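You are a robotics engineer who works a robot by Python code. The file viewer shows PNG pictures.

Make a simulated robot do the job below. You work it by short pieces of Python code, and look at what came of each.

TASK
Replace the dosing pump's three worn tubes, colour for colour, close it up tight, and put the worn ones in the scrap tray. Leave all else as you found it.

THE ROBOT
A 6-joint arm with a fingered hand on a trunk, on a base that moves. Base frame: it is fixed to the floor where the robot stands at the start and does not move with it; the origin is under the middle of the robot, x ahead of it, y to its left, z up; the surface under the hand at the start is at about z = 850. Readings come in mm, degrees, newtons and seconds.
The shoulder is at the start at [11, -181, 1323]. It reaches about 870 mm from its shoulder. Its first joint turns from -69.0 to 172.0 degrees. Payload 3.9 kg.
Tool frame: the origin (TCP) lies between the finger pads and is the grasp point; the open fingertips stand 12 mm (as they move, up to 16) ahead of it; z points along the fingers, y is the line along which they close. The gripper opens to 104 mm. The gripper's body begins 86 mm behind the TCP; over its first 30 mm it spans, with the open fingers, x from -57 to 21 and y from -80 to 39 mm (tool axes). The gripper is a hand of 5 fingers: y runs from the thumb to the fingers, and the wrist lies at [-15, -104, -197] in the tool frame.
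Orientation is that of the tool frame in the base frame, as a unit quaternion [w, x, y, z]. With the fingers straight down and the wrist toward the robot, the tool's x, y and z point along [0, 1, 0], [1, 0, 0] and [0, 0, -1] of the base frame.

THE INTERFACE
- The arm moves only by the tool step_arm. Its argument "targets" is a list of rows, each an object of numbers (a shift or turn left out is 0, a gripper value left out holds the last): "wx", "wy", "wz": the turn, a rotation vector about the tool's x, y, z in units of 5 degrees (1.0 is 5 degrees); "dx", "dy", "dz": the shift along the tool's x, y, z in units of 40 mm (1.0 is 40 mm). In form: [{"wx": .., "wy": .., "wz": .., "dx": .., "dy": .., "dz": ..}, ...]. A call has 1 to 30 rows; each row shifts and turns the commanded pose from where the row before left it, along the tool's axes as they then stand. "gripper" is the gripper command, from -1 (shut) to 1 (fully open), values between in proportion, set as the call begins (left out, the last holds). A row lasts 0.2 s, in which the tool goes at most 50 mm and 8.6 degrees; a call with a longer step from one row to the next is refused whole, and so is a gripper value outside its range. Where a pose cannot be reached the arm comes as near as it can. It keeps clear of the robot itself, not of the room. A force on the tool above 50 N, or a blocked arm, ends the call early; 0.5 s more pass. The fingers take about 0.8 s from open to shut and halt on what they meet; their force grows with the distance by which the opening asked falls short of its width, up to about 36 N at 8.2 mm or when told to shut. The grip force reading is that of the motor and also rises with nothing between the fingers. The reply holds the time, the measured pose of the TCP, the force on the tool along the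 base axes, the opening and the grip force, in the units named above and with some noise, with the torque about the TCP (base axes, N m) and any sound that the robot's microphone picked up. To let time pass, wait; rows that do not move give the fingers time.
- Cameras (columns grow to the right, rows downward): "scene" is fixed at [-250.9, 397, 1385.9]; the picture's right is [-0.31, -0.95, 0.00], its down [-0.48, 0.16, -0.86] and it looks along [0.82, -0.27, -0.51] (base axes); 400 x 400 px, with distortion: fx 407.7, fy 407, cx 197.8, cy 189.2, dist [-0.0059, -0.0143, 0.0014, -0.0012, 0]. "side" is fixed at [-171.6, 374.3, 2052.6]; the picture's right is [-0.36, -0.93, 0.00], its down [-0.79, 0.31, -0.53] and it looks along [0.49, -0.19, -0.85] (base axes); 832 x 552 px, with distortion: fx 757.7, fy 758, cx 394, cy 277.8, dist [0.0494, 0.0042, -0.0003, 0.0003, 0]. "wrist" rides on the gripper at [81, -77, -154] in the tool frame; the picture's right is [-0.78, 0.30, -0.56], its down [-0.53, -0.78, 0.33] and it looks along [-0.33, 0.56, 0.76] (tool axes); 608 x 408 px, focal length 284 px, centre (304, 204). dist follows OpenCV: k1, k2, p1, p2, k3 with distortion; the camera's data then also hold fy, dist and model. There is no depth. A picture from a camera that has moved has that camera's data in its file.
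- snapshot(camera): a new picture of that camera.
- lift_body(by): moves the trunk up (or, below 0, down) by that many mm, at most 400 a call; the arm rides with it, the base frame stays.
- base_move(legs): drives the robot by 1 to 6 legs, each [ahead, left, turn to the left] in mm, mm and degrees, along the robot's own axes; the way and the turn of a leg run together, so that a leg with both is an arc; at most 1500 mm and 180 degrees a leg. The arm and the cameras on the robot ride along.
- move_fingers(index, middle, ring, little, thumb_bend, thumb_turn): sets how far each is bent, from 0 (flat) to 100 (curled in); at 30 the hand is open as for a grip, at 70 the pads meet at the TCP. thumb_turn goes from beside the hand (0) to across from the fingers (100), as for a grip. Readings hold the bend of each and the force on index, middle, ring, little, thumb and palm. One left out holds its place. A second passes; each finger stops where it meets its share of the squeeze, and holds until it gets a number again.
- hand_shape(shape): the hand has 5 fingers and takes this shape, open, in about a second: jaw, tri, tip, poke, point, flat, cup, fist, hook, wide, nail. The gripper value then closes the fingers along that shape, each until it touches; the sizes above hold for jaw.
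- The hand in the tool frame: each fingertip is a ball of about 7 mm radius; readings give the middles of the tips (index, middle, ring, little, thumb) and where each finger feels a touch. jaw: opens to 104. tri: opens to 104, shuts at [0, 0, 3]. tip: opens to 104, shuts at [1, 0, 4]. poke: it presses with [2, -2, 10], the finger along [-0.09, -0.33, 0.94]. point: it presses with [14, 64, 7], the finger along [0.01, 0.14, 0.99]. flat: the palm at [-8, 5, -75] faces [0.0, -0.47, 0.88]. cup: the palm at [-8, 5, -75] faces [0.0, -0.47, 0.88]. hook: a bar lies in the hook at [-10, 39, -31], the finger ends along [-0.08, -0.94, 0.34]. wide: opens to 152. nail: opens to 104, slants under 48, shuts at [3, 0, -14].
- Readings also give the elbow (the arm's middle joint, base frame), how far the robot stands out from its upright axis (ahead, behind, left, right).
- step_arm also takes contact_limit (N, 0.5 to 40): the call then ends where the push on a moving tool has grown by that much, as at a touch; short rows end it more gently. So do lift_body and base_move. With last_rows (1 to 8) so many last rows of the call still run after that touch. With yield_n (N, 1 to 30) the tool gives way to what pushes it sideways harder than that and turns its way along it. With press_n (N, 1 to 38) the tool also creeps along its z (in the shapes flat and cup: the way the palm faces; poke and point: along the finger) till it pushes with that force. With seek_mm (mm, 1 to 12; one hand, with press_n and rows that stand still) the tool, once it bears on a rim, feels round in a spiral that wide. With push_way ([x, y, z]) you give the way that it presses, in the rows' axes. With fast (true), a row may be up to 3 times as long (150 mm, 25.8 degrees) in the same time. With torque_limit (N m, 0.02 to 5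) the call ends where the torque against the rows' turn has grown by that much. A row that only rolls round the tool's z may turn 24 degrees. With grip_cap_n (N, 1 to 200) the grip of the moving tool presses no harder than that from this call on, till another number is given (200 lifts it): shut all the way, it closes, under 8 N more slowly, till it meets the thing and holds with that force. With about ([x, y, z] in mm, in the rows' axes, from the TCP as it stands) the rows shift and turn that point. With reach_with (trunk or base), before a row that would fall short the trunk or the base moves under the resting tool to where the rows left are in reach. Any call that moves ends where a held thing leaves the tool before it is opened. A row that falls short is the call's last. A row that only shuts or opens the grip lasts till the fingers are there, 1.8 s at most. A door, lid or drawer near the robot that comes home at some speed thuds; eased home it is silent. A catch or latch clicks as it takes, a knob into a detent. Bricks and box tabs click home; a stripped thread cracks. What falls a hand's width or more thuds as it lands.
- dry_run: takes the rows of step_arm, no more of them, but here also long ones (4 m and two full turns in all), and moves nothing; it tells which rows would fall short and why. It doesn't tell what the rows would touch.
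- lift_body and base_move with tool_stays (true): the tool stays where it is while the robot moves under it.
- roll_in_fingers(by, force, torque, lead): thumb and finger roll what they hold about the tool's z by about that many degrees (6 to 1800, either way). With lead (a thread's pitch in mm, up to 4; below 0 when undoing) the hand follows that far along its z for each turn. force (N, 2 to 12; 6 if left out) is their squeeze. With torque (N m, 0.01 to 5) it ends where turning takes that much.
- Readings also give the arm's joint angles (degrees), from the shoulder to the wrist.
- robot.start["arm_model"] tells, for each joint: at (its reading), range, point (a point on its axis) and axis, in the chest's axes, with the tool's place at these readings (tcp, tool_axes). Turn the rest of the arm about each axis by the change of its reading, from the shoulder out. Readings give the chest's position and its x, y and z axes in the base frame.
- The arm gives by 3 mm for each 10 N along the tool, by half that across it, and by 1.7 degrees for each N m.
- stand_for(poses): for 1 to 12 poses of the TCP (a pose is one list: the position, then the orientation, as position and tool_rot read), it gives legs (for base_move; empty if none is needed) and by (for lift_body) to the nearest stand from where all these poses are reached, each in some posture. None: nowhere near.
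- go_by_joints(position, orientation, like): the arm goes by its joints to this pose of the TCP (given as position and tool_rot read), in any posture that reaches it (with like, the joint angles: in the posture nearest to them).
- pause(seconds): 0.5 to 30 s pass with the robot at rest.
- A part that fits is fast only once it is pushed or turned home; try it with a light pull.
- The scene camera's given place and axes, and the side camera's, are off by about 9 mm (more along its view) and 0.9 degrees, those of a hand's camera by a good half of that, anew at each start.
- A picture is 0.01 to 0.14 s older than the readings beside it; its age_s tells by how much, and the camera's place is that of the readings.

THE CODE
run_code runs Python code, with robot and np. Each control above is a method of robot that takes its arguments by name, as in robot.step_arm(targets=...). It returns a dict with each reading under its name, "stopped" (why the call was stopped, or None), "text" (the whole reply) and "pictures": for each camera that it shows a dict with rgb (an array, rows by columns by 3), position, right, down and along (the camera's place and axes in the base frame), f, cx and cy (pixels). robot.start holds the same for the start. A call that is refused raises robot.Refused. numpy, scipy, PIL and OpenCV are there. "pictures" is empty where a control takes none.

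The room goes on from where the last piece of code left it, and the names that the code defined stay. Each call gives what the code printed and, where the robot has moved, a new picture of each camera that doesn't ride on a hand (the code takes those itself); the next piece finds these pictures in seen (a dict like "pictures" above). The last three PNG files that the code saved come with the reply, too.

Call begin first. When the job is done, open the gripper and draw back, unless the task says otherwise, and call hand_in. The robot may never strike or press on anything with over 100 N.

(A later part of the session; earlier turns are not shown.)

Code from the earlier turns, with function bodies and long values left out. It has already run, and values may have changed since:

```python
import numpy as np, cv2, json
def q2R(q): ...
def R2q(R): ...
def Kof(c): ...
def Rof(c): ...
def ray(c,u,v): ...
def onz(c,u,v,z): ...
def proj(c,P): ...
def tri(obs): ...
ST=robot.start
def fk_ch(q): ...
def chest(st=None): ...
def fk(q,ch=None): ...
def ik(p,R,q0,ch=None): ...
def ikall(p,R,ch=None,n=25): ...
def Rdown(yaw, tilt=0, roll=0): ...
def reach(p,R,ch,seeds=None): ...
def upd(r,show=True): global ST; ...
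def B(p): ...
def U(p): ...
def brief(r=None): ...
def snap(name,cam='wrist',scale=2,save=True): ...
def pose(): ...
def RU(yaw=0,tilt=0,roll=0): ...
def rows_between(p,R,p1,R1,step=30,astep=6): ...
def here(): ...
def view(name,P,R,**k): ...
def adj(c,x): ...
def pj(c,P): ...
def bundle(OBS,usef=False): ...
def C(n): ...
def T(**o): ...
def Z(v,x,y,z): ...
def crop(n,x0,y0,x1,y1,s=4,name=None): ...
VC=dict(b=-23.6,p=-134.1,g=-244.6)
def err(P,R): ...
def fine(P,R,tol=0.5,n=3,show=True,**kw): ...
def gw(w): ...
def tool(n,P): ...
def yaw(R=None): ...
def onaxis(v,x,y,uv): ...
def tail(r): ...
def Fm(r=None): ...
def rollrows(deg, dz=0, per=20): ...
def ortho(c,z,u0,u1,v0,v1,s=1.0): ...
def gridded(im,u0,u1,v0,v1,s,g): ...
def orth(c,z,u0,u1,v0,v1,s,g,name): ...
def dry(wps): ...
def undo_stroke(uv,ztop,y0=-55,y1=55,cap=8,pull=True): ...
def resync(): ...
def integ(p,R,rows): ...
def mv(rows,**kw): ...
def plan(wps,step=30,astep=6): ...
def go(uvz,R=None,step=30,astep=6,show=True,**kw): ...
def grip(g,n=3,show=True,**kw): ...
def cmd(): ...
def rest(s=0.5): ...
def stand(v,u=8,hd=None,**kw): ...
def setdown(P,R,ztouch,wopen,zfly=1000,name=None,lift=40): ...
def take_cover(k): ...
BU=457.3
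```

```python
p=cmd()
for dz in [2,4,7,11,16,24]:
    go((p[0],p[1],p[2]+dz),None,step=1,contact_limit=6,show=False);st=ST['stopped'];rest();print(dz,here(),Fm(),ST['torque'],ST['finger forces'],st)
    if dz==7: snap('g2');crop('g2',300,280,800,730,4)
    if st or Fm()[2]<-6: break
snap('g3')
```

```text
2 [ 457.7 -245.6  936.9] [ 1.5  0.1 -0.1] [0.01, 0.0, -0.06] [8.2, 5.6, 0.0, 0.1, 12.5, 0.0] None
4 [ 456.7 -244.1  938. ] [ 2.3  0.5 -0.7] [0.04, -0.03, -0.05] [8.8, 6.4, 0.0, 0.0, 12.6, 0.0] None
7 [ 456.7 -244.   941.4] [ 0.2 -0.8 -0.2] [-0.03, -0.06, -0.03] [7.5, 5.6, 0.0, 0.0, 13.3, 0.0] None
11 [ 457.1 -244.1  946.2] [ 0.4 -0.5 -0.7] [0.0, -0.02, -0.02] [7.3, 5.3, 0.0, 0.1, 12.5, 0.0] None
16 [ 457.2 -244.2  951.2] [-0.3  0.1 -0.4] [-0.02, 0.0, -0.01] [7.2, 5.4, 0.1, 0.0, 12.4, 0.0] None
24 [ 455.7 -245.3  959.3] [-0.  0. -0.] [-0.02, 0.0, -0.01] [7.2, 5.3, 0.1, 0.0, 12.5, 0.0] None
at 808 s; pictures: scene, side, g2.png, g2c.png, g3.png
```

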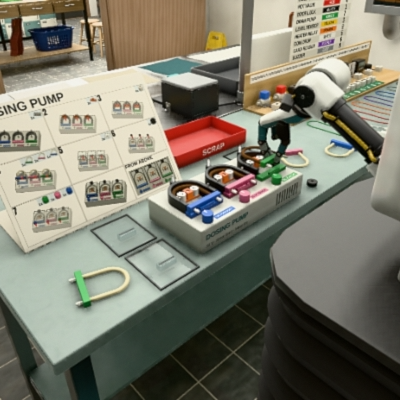

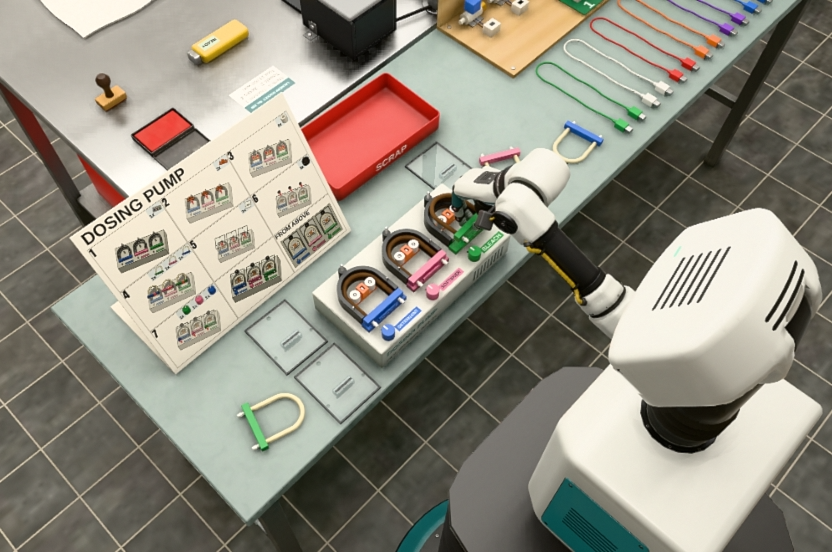

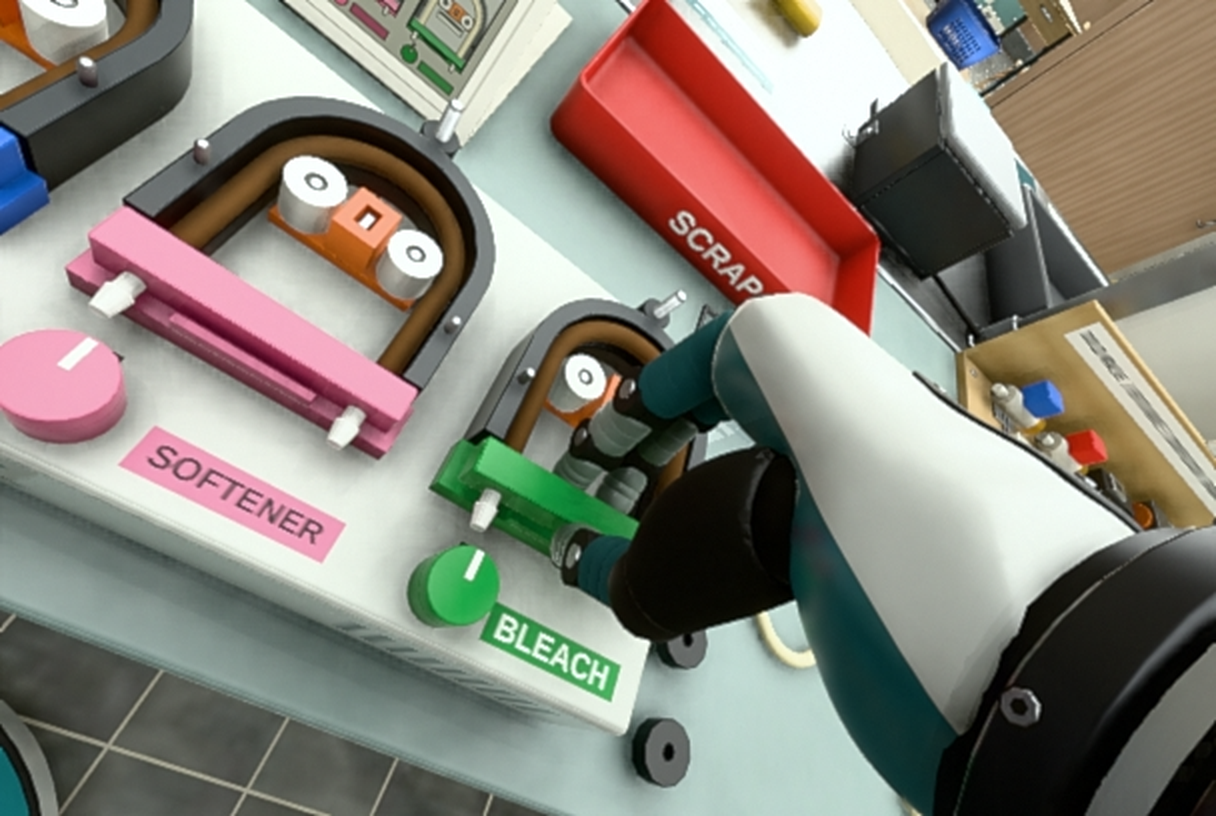

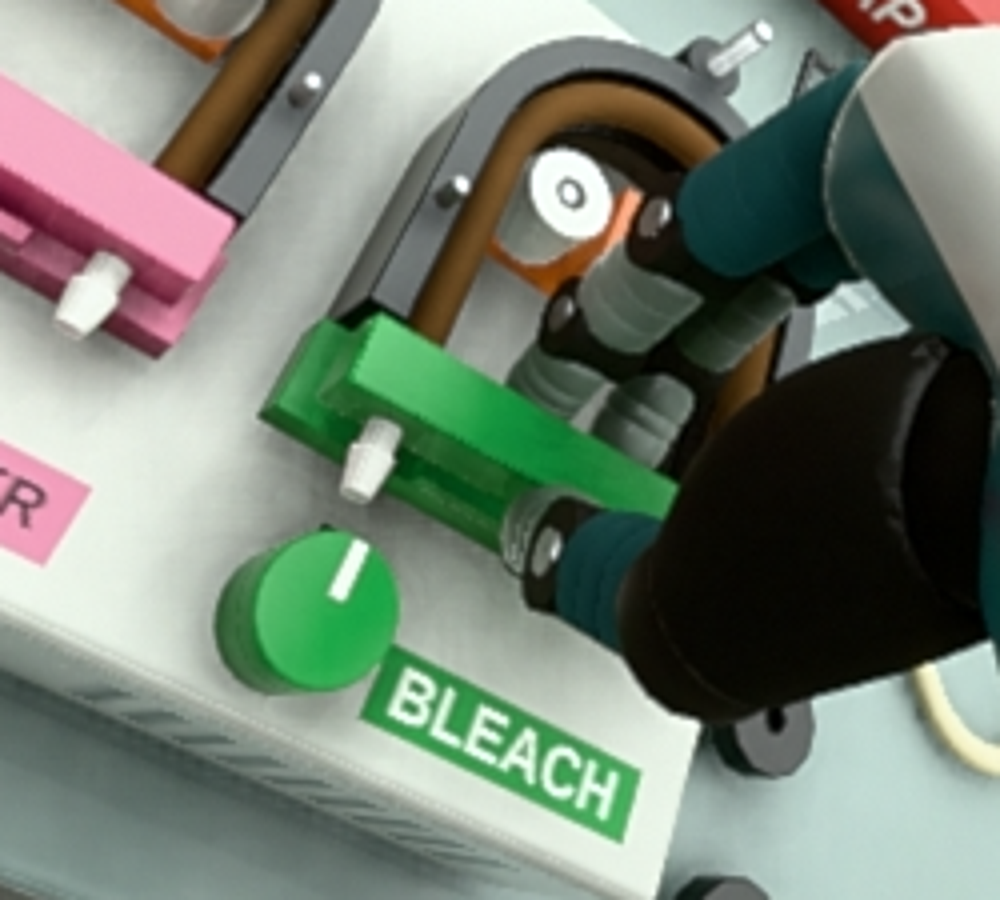

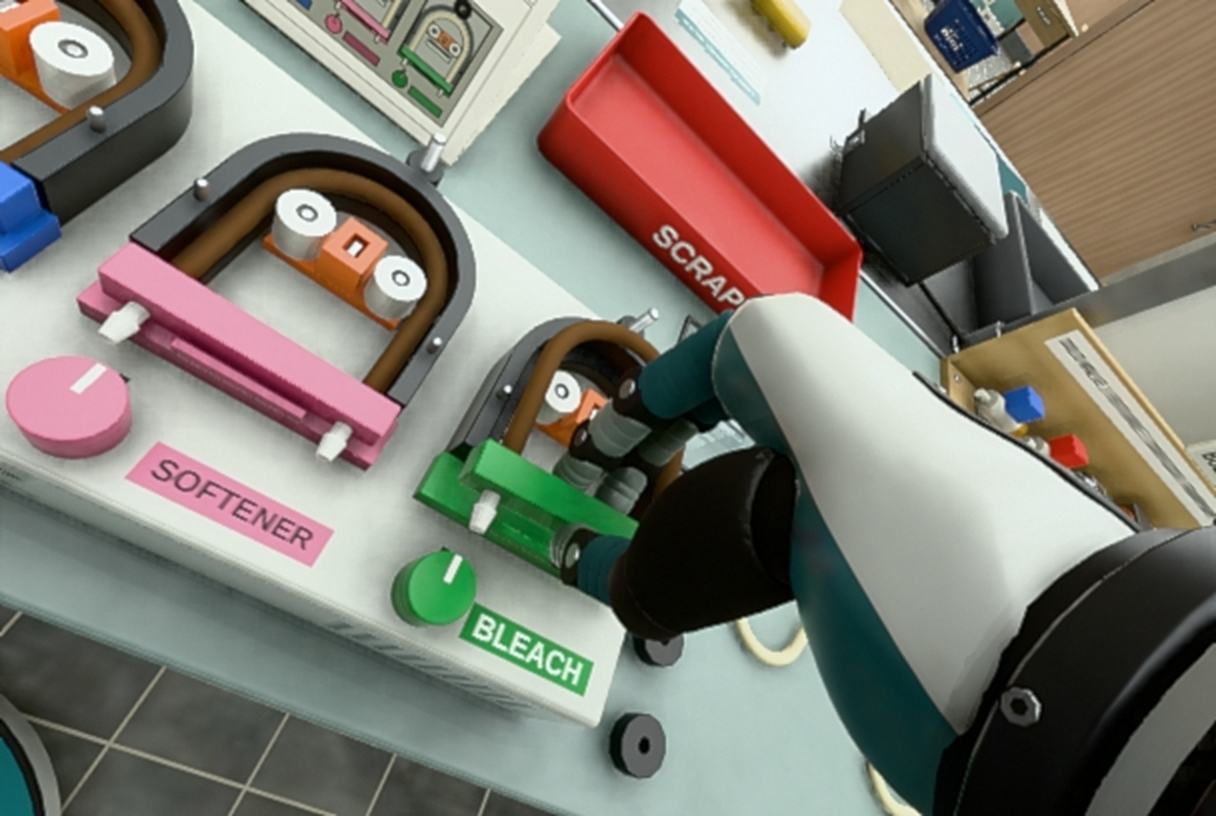

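```python
go((470,VC['g'],1000),RU(0),step=15,show=False);rest();snap('g4')
stand(-200)
WP=dict(g=(612,-612),p=(618,-505))
for k in WP: print(dry([((*WP[k],1000),RU(0)),((*WP[k],862),RU(0))]))
go((560,-560,1000),RU(0));rest();snap('g5')
orth(C('g5'),850,400,850,-750,-300,2,50,'o1')
```

```text
base [   6.1 -206.1    0. ] -0.1 tcp [ 476.2 -501.   999.3] 0.1 None
every row is in reach
every row is in reach
t 814.6 uvz [ 559.7 -558.9  999.5] F [ 0.7  0.  -1.4] T [-0.01, -0.03, 0.01] w 5.8 gf 13.3 ff [6.8, 5.5, 0.0, 0.1, 12.3, 0.0] stop None
at 815 s; pictures: scene, side, g4.png, g5.png, o1.png
```

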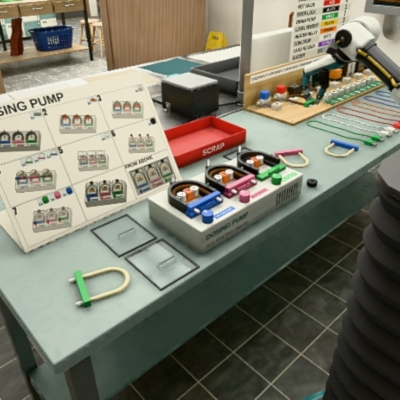

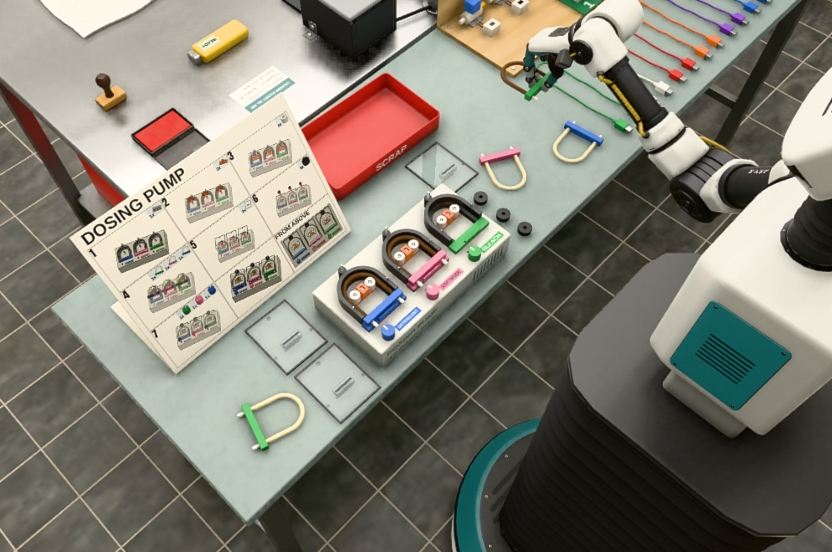

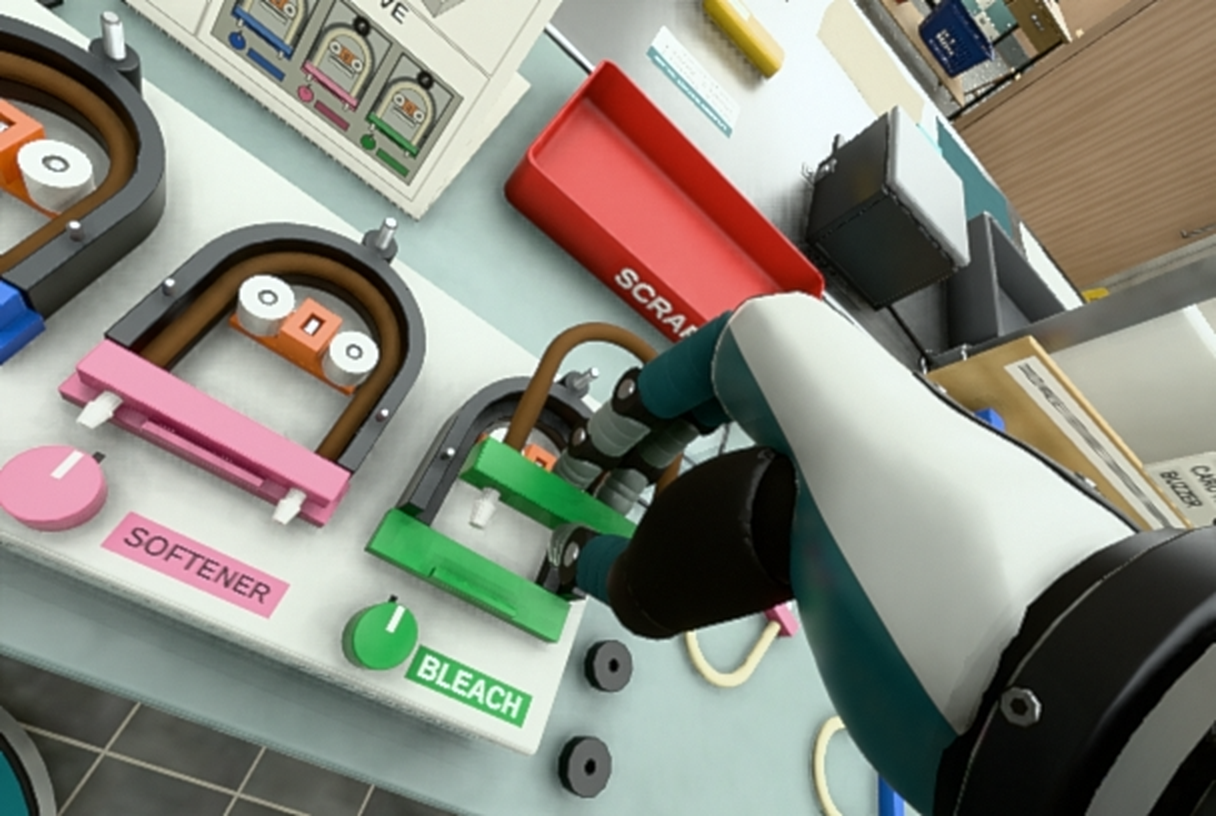

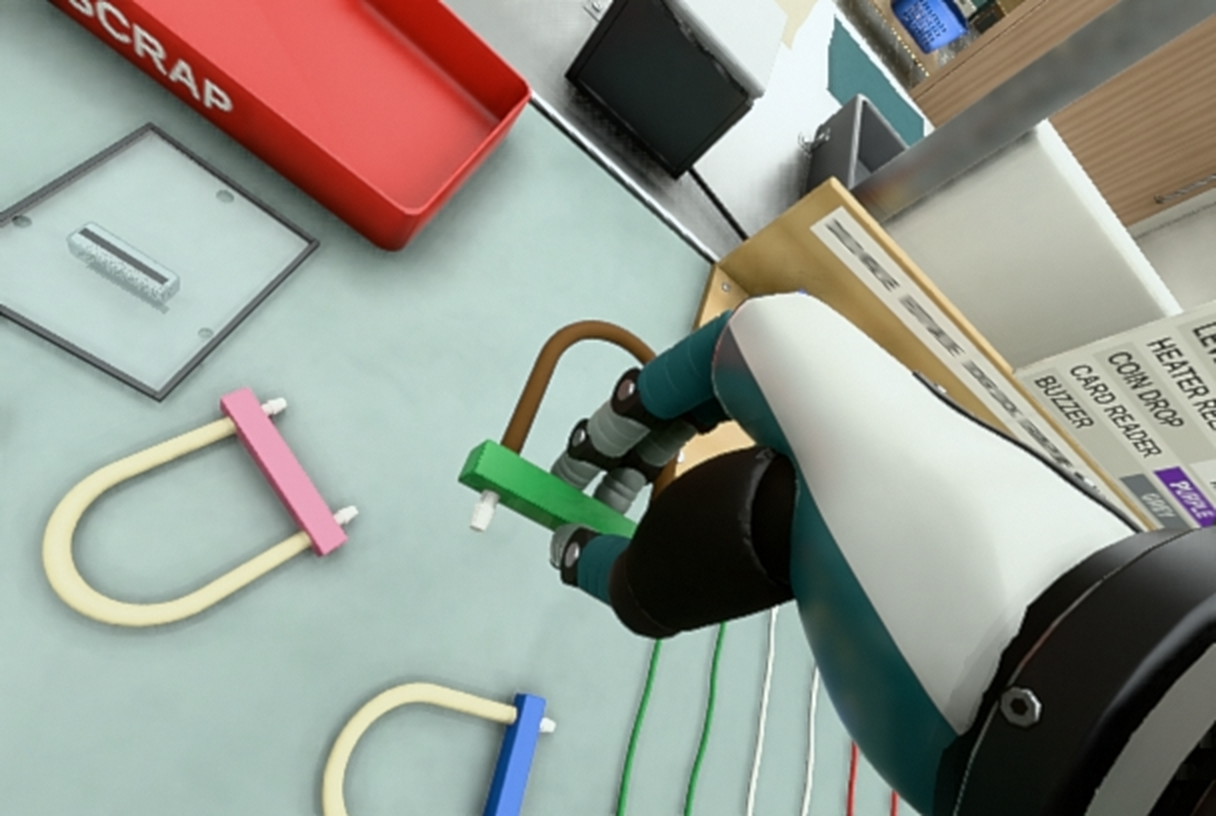

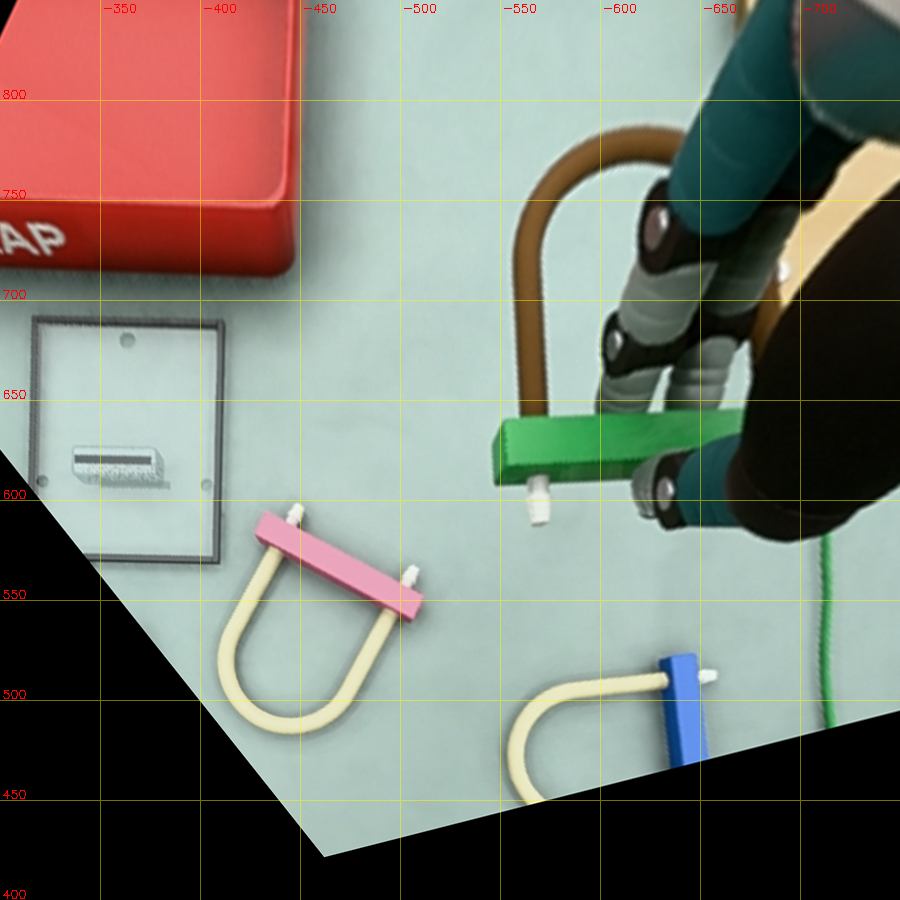

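```python
WP=dict(g=(595,-606),p=(620,-505))
print(setdown(WP['g'],RU(0),865.5,30,name='g6'))
go((*WP['g'],980),RU(0),show=False)
go((540,-540,1000),RU(0),show=False);rest();snap('g7')
```

```text
down at [ 593.3 -607.   862.4] [ 0.3 -0.1  1. ]
True
at 833 s; pictures: scene, side, g6.png, g7.png
```

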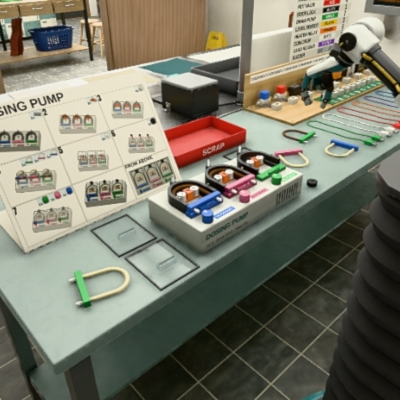

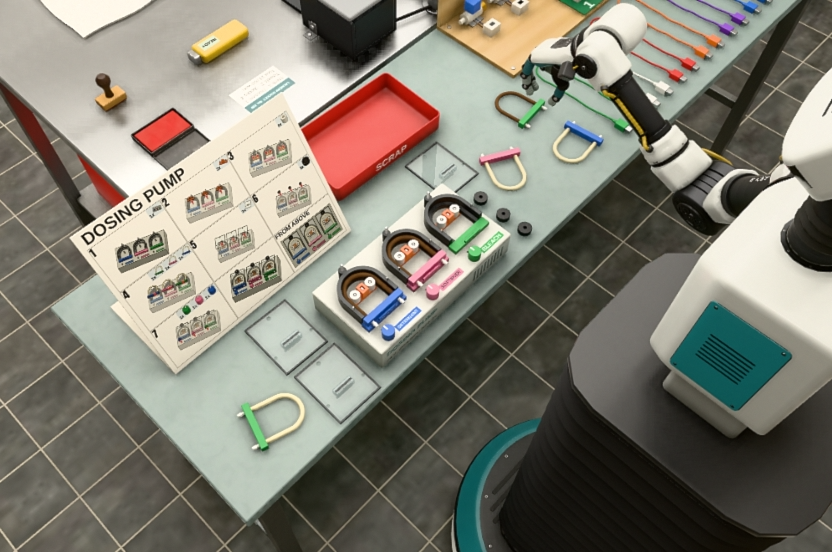

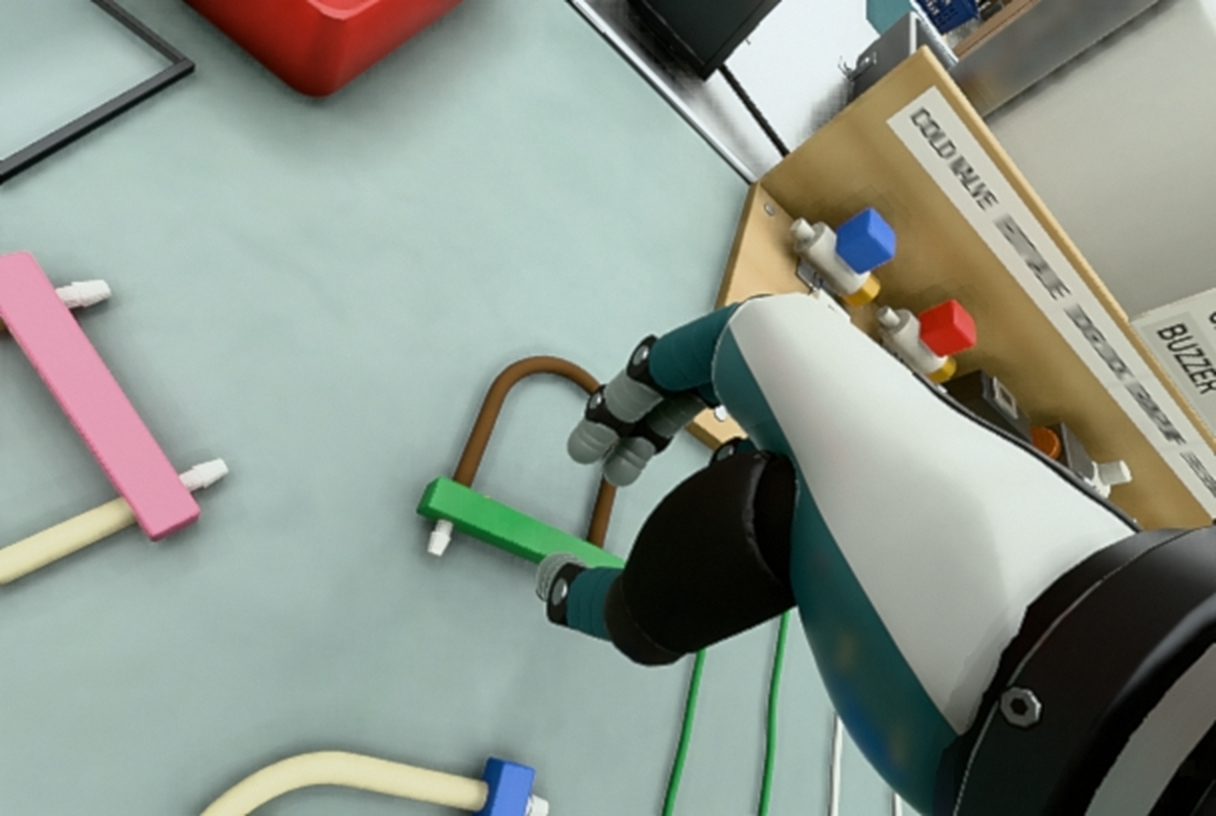

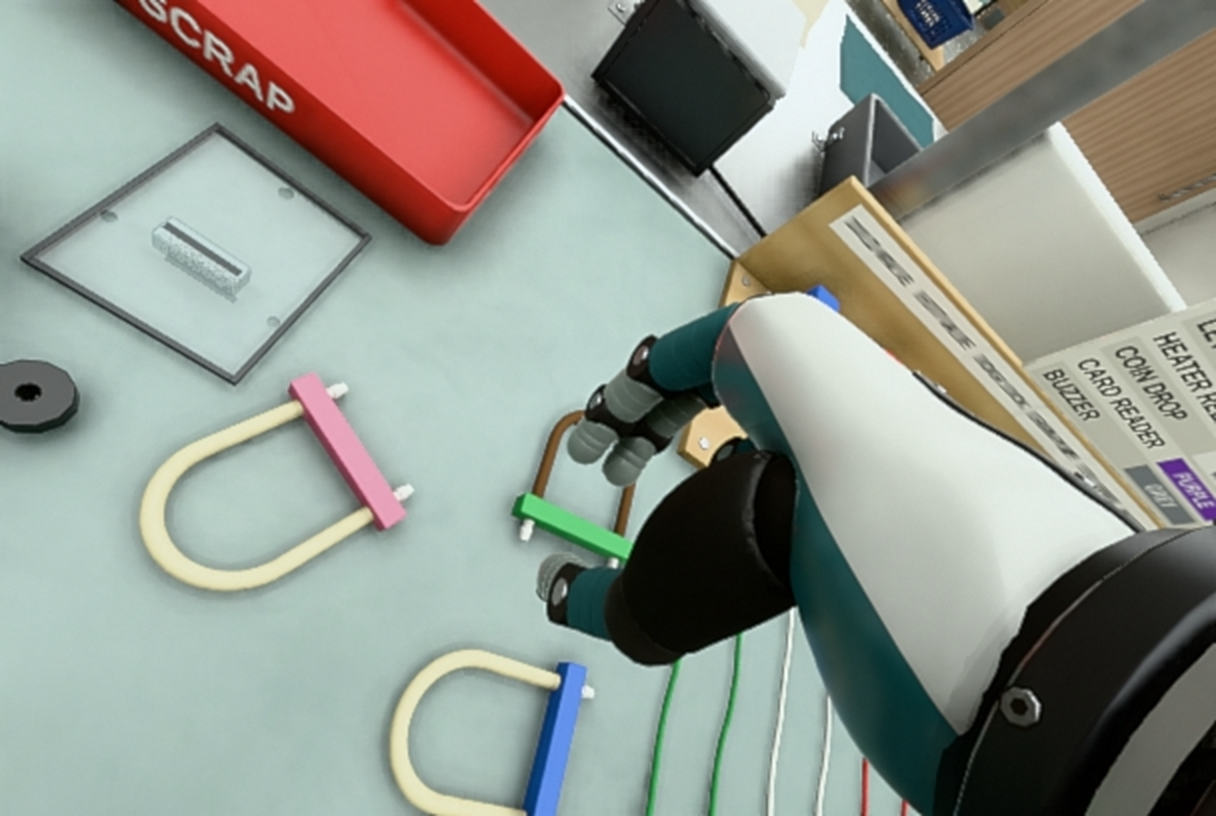

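```python
print(T(g5=(248,389),g7=(316,373),g6=(27,252)),T(g5=(347,540),g7=(407,516),g6=(200,516)),T(g5=(321,557),g7=(383,531),g6=(154,541)))
def take_tube(k):
    go((BU,VC[k],985),RU(0),show=False)
    grip(gw(28),n=1,show=False)
    go((BU,VC[k],948),RU(0),step=10,contact_limit=3,show=False)
    if ST['stopped']: brief();return False
    go((BU,VC[k],935.5),RU(0),step=2,contact_limit=2.5,show=False)
    if ST['stopped']: brief();return False
    rest();snap('w'+k+'0',save=False)
    grip(-1,grip_cap_n=14,n=4);snap('w'+k+'1',save=False)
    if min(ST['finger forces'][:2])<2: return False
    p=cmd();go((p[0],p[1],p[2]+8),None,step=1,contact_limit=6,show=False)
    if not ST['stopped']: go((p[0],p[1],p[2]+25),None,step=2,contact_limit=6,show=False)
    if not ST['stopped']: go((p[0]+10,p[1],1000),None,step=10,contact_limit=6,show=False)
    brief();ok=not ST['stopped'];rest();snap('w'+k+'2');return ok
go((490,-520,1000),RU(0),show=False)
stand(170)
print(dry([((BU,VC['p'],985),RU(0)),((BU,VC['p'],930),RU(0))]))
print(take_tube('p'))
```

```text
(array([ 587.5, -435.4,  867.4]), [0.5, 0.4, 0.2]) (array([ 547.6, -510. ,  864.5]), [0.6, 0.3, 0.4]) (array([ 537.5, -504.5,  857.4]), [0.5, 0.4, 0.3])
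base [  9.5 168.1   0. ] 0.4 tcp [ 491.9 -144.1 1000.5] 0.6 None
every row is in reach
t 845.4 uvz [ 457.8 -136.1  935.7] F [0.3 0.2 2.5] T [0.02, 0.05, -0.03] w 6.3 gf 13.7 ff [9.4, 5.6, 0.1, 0.0, 14.8, 0.0] stop None
  tips [[10.4, 9.4, 5.3], [-7.6, 9.9, 4.1], [-24.8, -6.6, -62.8], [-36.6, -7.9, -68.0], [-0.1, -12.5, 2.9]] [[11.0, 4.9, 4.5], [-7.3, 5.4, 4.2], None, None, [0.2, -8.1, 4.5]]
t 851.7 uvz [ 467.4 -134.6 1000.5] F [ 0.5  0.8 -0.6] T [0.04, 0.04, 0.0] w 6.2 gf 13.9 ff [8.0, 5.7, 0.1, 0.0, 13.6, 0.0] stop None
True
at 852 s; pictures: scene, side, wp2.png
```

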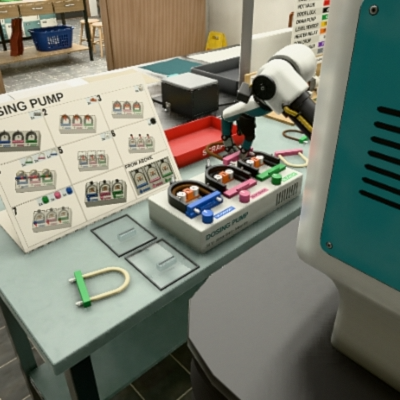

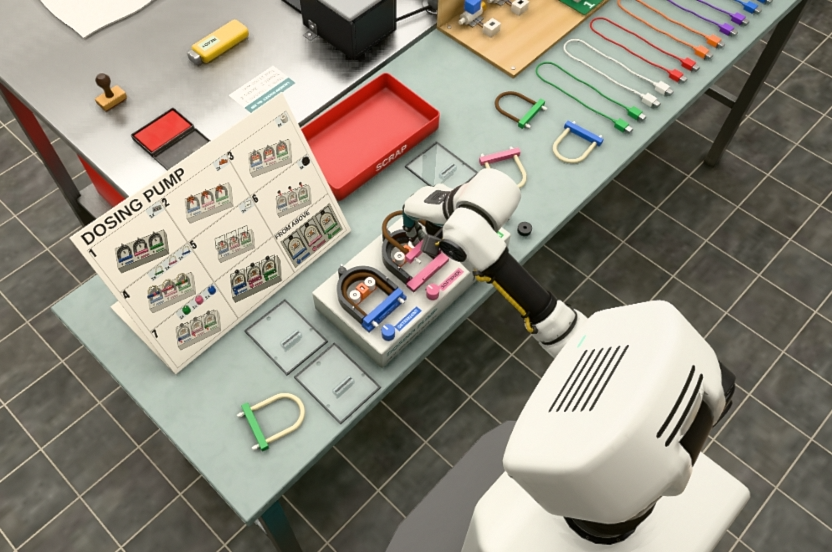

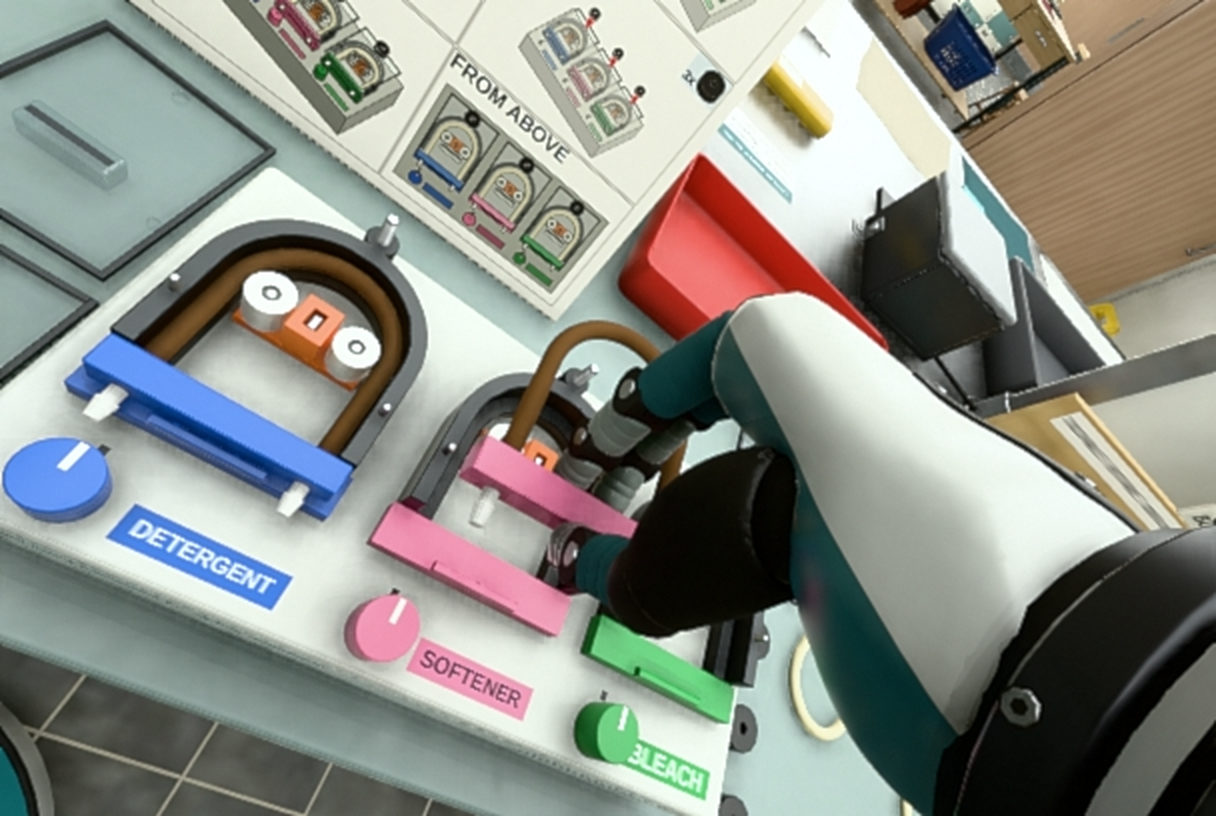

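```python
stand(-170)
print(dry([((*WP['p'],1000),RU(0)),((*WP['p'],860),RU(0))]))
print(setdown(WP['p'],RU(0),863,30,name='g8'))
go((*WP['p'],960),RU(0),show=False)
go((560,-500,960),RU(-27),show=False);rest();snap('g9')
for P in [(562,-470,863),(480,-480,863),(500,-500,863)]:
    ok=[]
    for y in range(-150,111,10):
        q,m=reach(B(P),RU(y),chest(),[np.array([25,15,0,85,10,-80,-y*1.0])]);
        if m>0: ok.append(y)
    print(P,ok)
```

```text
base [  10.4 -163.7    0. ] 0.5 tcp [ 466.3 -467.5 1001. ] -0.0 None
every row is in reach
down at [ 621.5 -505.4  862. ] [-0.5 -0.6  1.6]
True
(562, -470, 863) [-120, -110, -100, -90, -80, -70, -60, -50, -40, -30, -20, -10, 0, 10, 20, 30, 40, 50, 60, 70, 80]
(480, -480, 863) [-140, -130, -120, -110, -100, -90, -80, -70, -60, -50, -40, -30, -20, -10, 0, 10, 20, 30, 40, 50, 60, 70, 80, 90, 100, 110]
(500, -500, 863) [-150, -140, -130, -120, -110, -100, -90, -80, -70, -60, -50, -40, -30, -20, -10, 0, 10, 20, 30, 40, 50, 60, 70, 80, 90, 100, 110]
at 877 s; pictures: scene, side, g8.png, g9.png
```

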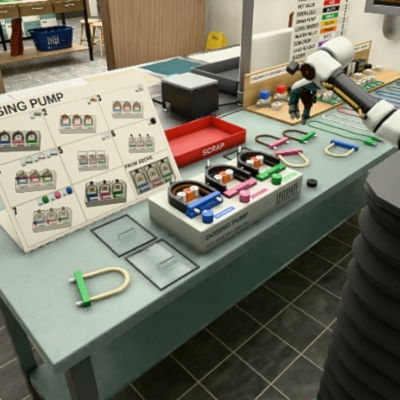

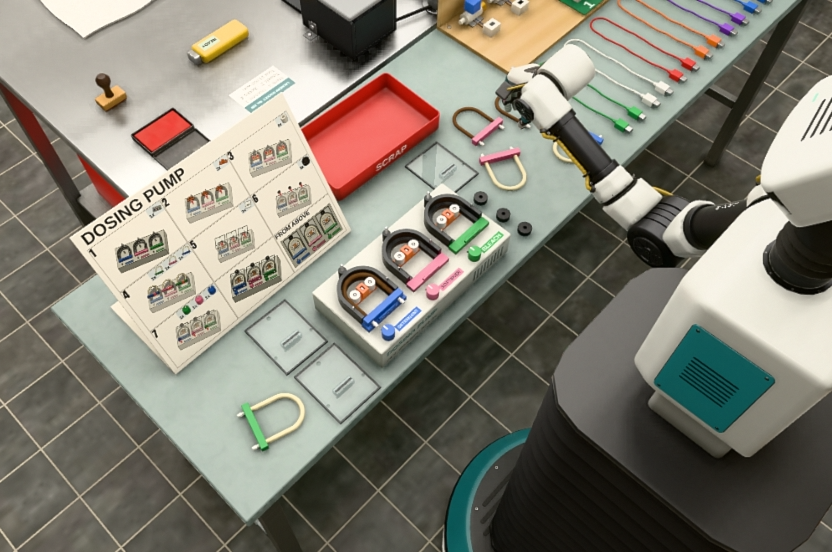

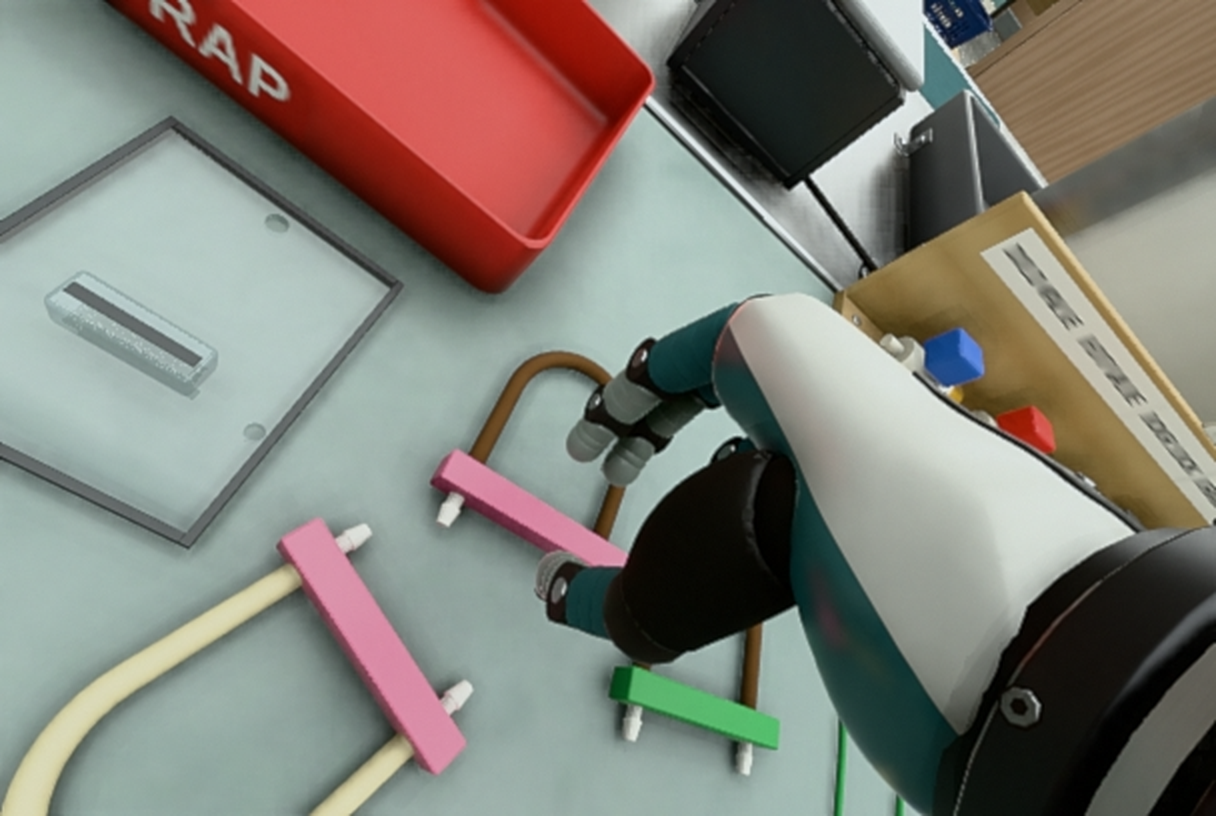

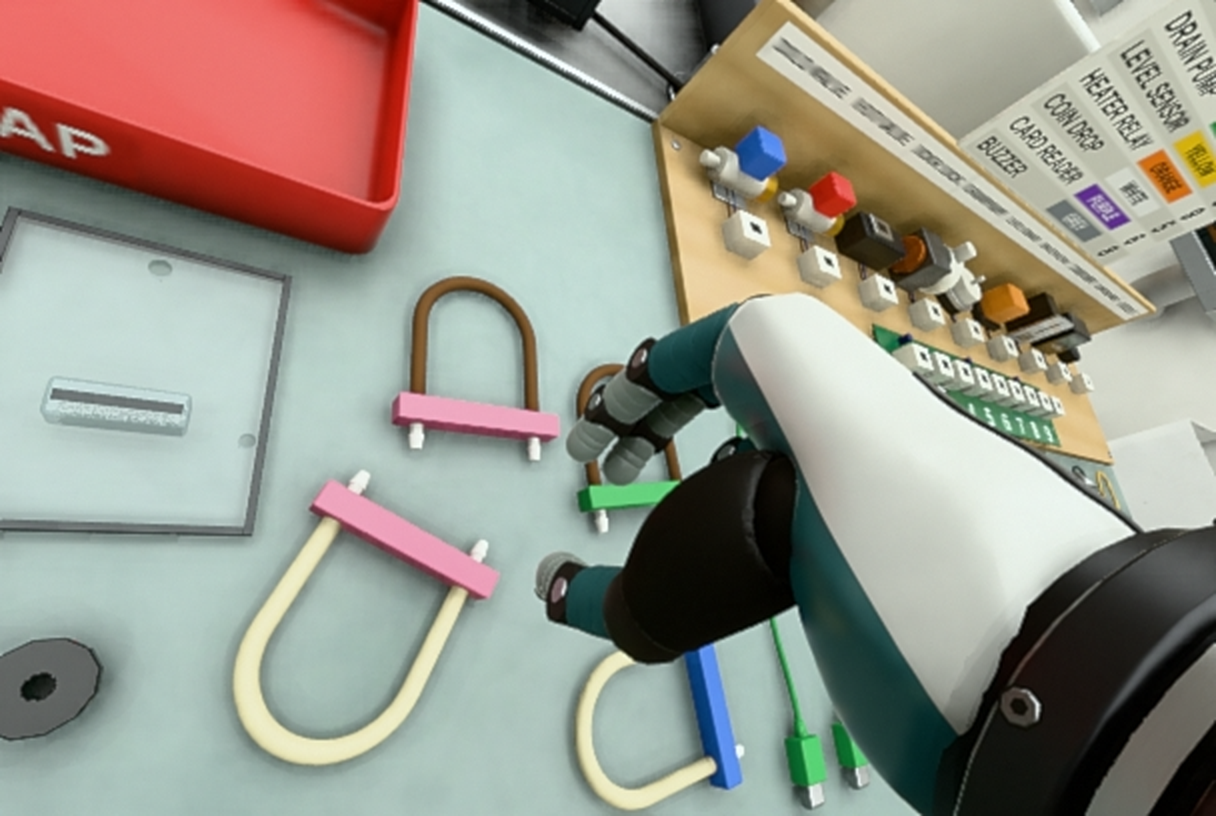

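```python
def bridge(v,pts,z=863.5):
    P=np.array([Z(v,x,y,z)[:2] for x,y in pts]);c=P.mean(0);u_,s_,vt=np.linalg.svd(P-c);d=vt[0]
    a=(np.degrees(np.arctan2(d[1],d[0]))+180)%180-90
    print(v,'centre',c,'yaw',round(a,1),'len',s_.round(1));return c,a
for z in [863.5,865]:
    bridge('g8',[(281,541),(322,517),(467,745),(437,773)],z);bridge('g9',[(312,506),(331,479),(500,574),(488,598)],z)
    bridge('g7',[(291,381),(316,373),(407,516),(383,531)],z)
print(dry([((563,-470,900),RU(-27)),((563,-470,863),RU(-27)),((563,-470,910),RU(-27)),((470,-490,910),RU(-115)),((470,-490,862),RU(-115)),((470,-490,920),RU(-115)),((470,-490,920),RU(-30)),((470,-490,920),RU(65)),((470,-490,862),RU(65))]))
```

```text
g8 centre [ 564.3 -469.7] yaw -28.3 len [85.9 12.1]
g9 centre [ 564.2 -470.8] yaw -27.9 len [86.2 12.7]
g7 centre [ 562.7 -469. ] yaw -29.3 len [86.4 13.1]
g8 centre [ 564.2 -469.4] yaw -28.3 len [85.2 12.1]
g9 centre [ 563.9 -470.4] yaw -27.9 len [85.7 12.6]
g7 centre [ 562.2 -469. ] yaw -29.3 len [85.9 13. ]
every row is in reach
at 877 s; pictures: scene, side
```

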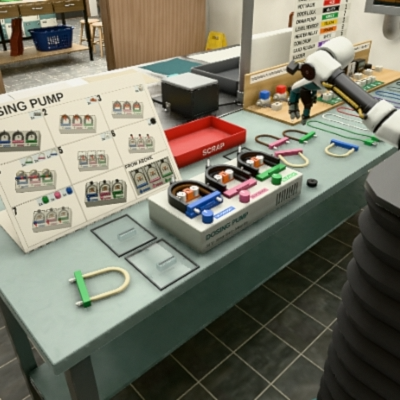

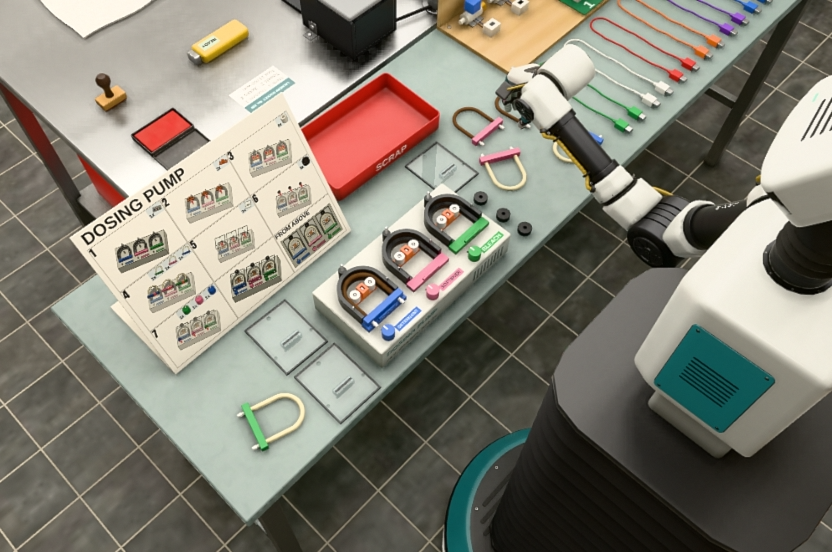

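```python
def pick_table(c,y,z=863.2,w=26,cap=14,lift=45,name='pk'):
    R=RU(y)
    go((c[0],c[1],max(cmd()[2],900)),R,show=False)
    grip(gw(w),n=1,show=False)
    go((c[0],c[1],878),R,step=12,contact_limit=3,show=False)
    if ST['stopped']: brief();return False
    go((c[0],c[1],z),R,step=2,contact_limit=2.5,show=False)
    if ST['stopped']: brief();return False
    rest();snap(name+'0',save=False)
    grip(-1,grip_cap_n=cap,n=4);snap(name+'1')
    if min(ST['finger forces'][:2])<2: return False
    p=cmd();go((p[0],p[1],p[2]+lift),None,step=6,contact_limit=6,show=False)
    brief();ok=not ST['stopped'];rest();snap(name+'2');return ok
print(pick_table((564.1,-470),-28,name='np'))
```

```text
t 886.8 uvz [ 563.9 -470.5  861.8] F [-0.4 -0.1 -0.4] T [0.0, 0.03, 0.0] w 7.6 gf 14.4 ff [6.7, 5.9, 0.1, 0.0, 12.7, 0.1] stop None
  tips [[7.6, 9.2, 4.1], [-9.9, 8.5, 4.5], [-24.3, -6.7, -62.9], [-35.7, -8.3, -67.9], [0.1, -14.0, 3.4]] [[8.3, 4.4, 3.5], [-9.8, 4.6, 3.9], None, None, [0.9, -8.1, 3.5]]
t 889.1 uvz [ 562.3 -470.1  908.1] F [-0.2  0.5 -0.1] T [-0.03, 0.0, 0.02] w 7.6 gf 13.8 ff [6.7, 6.2, 0.0, 0.0, 12.8, 0.0] stop None
True
at 890 s; pictures: scene, side, np1.png, np2.png
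```

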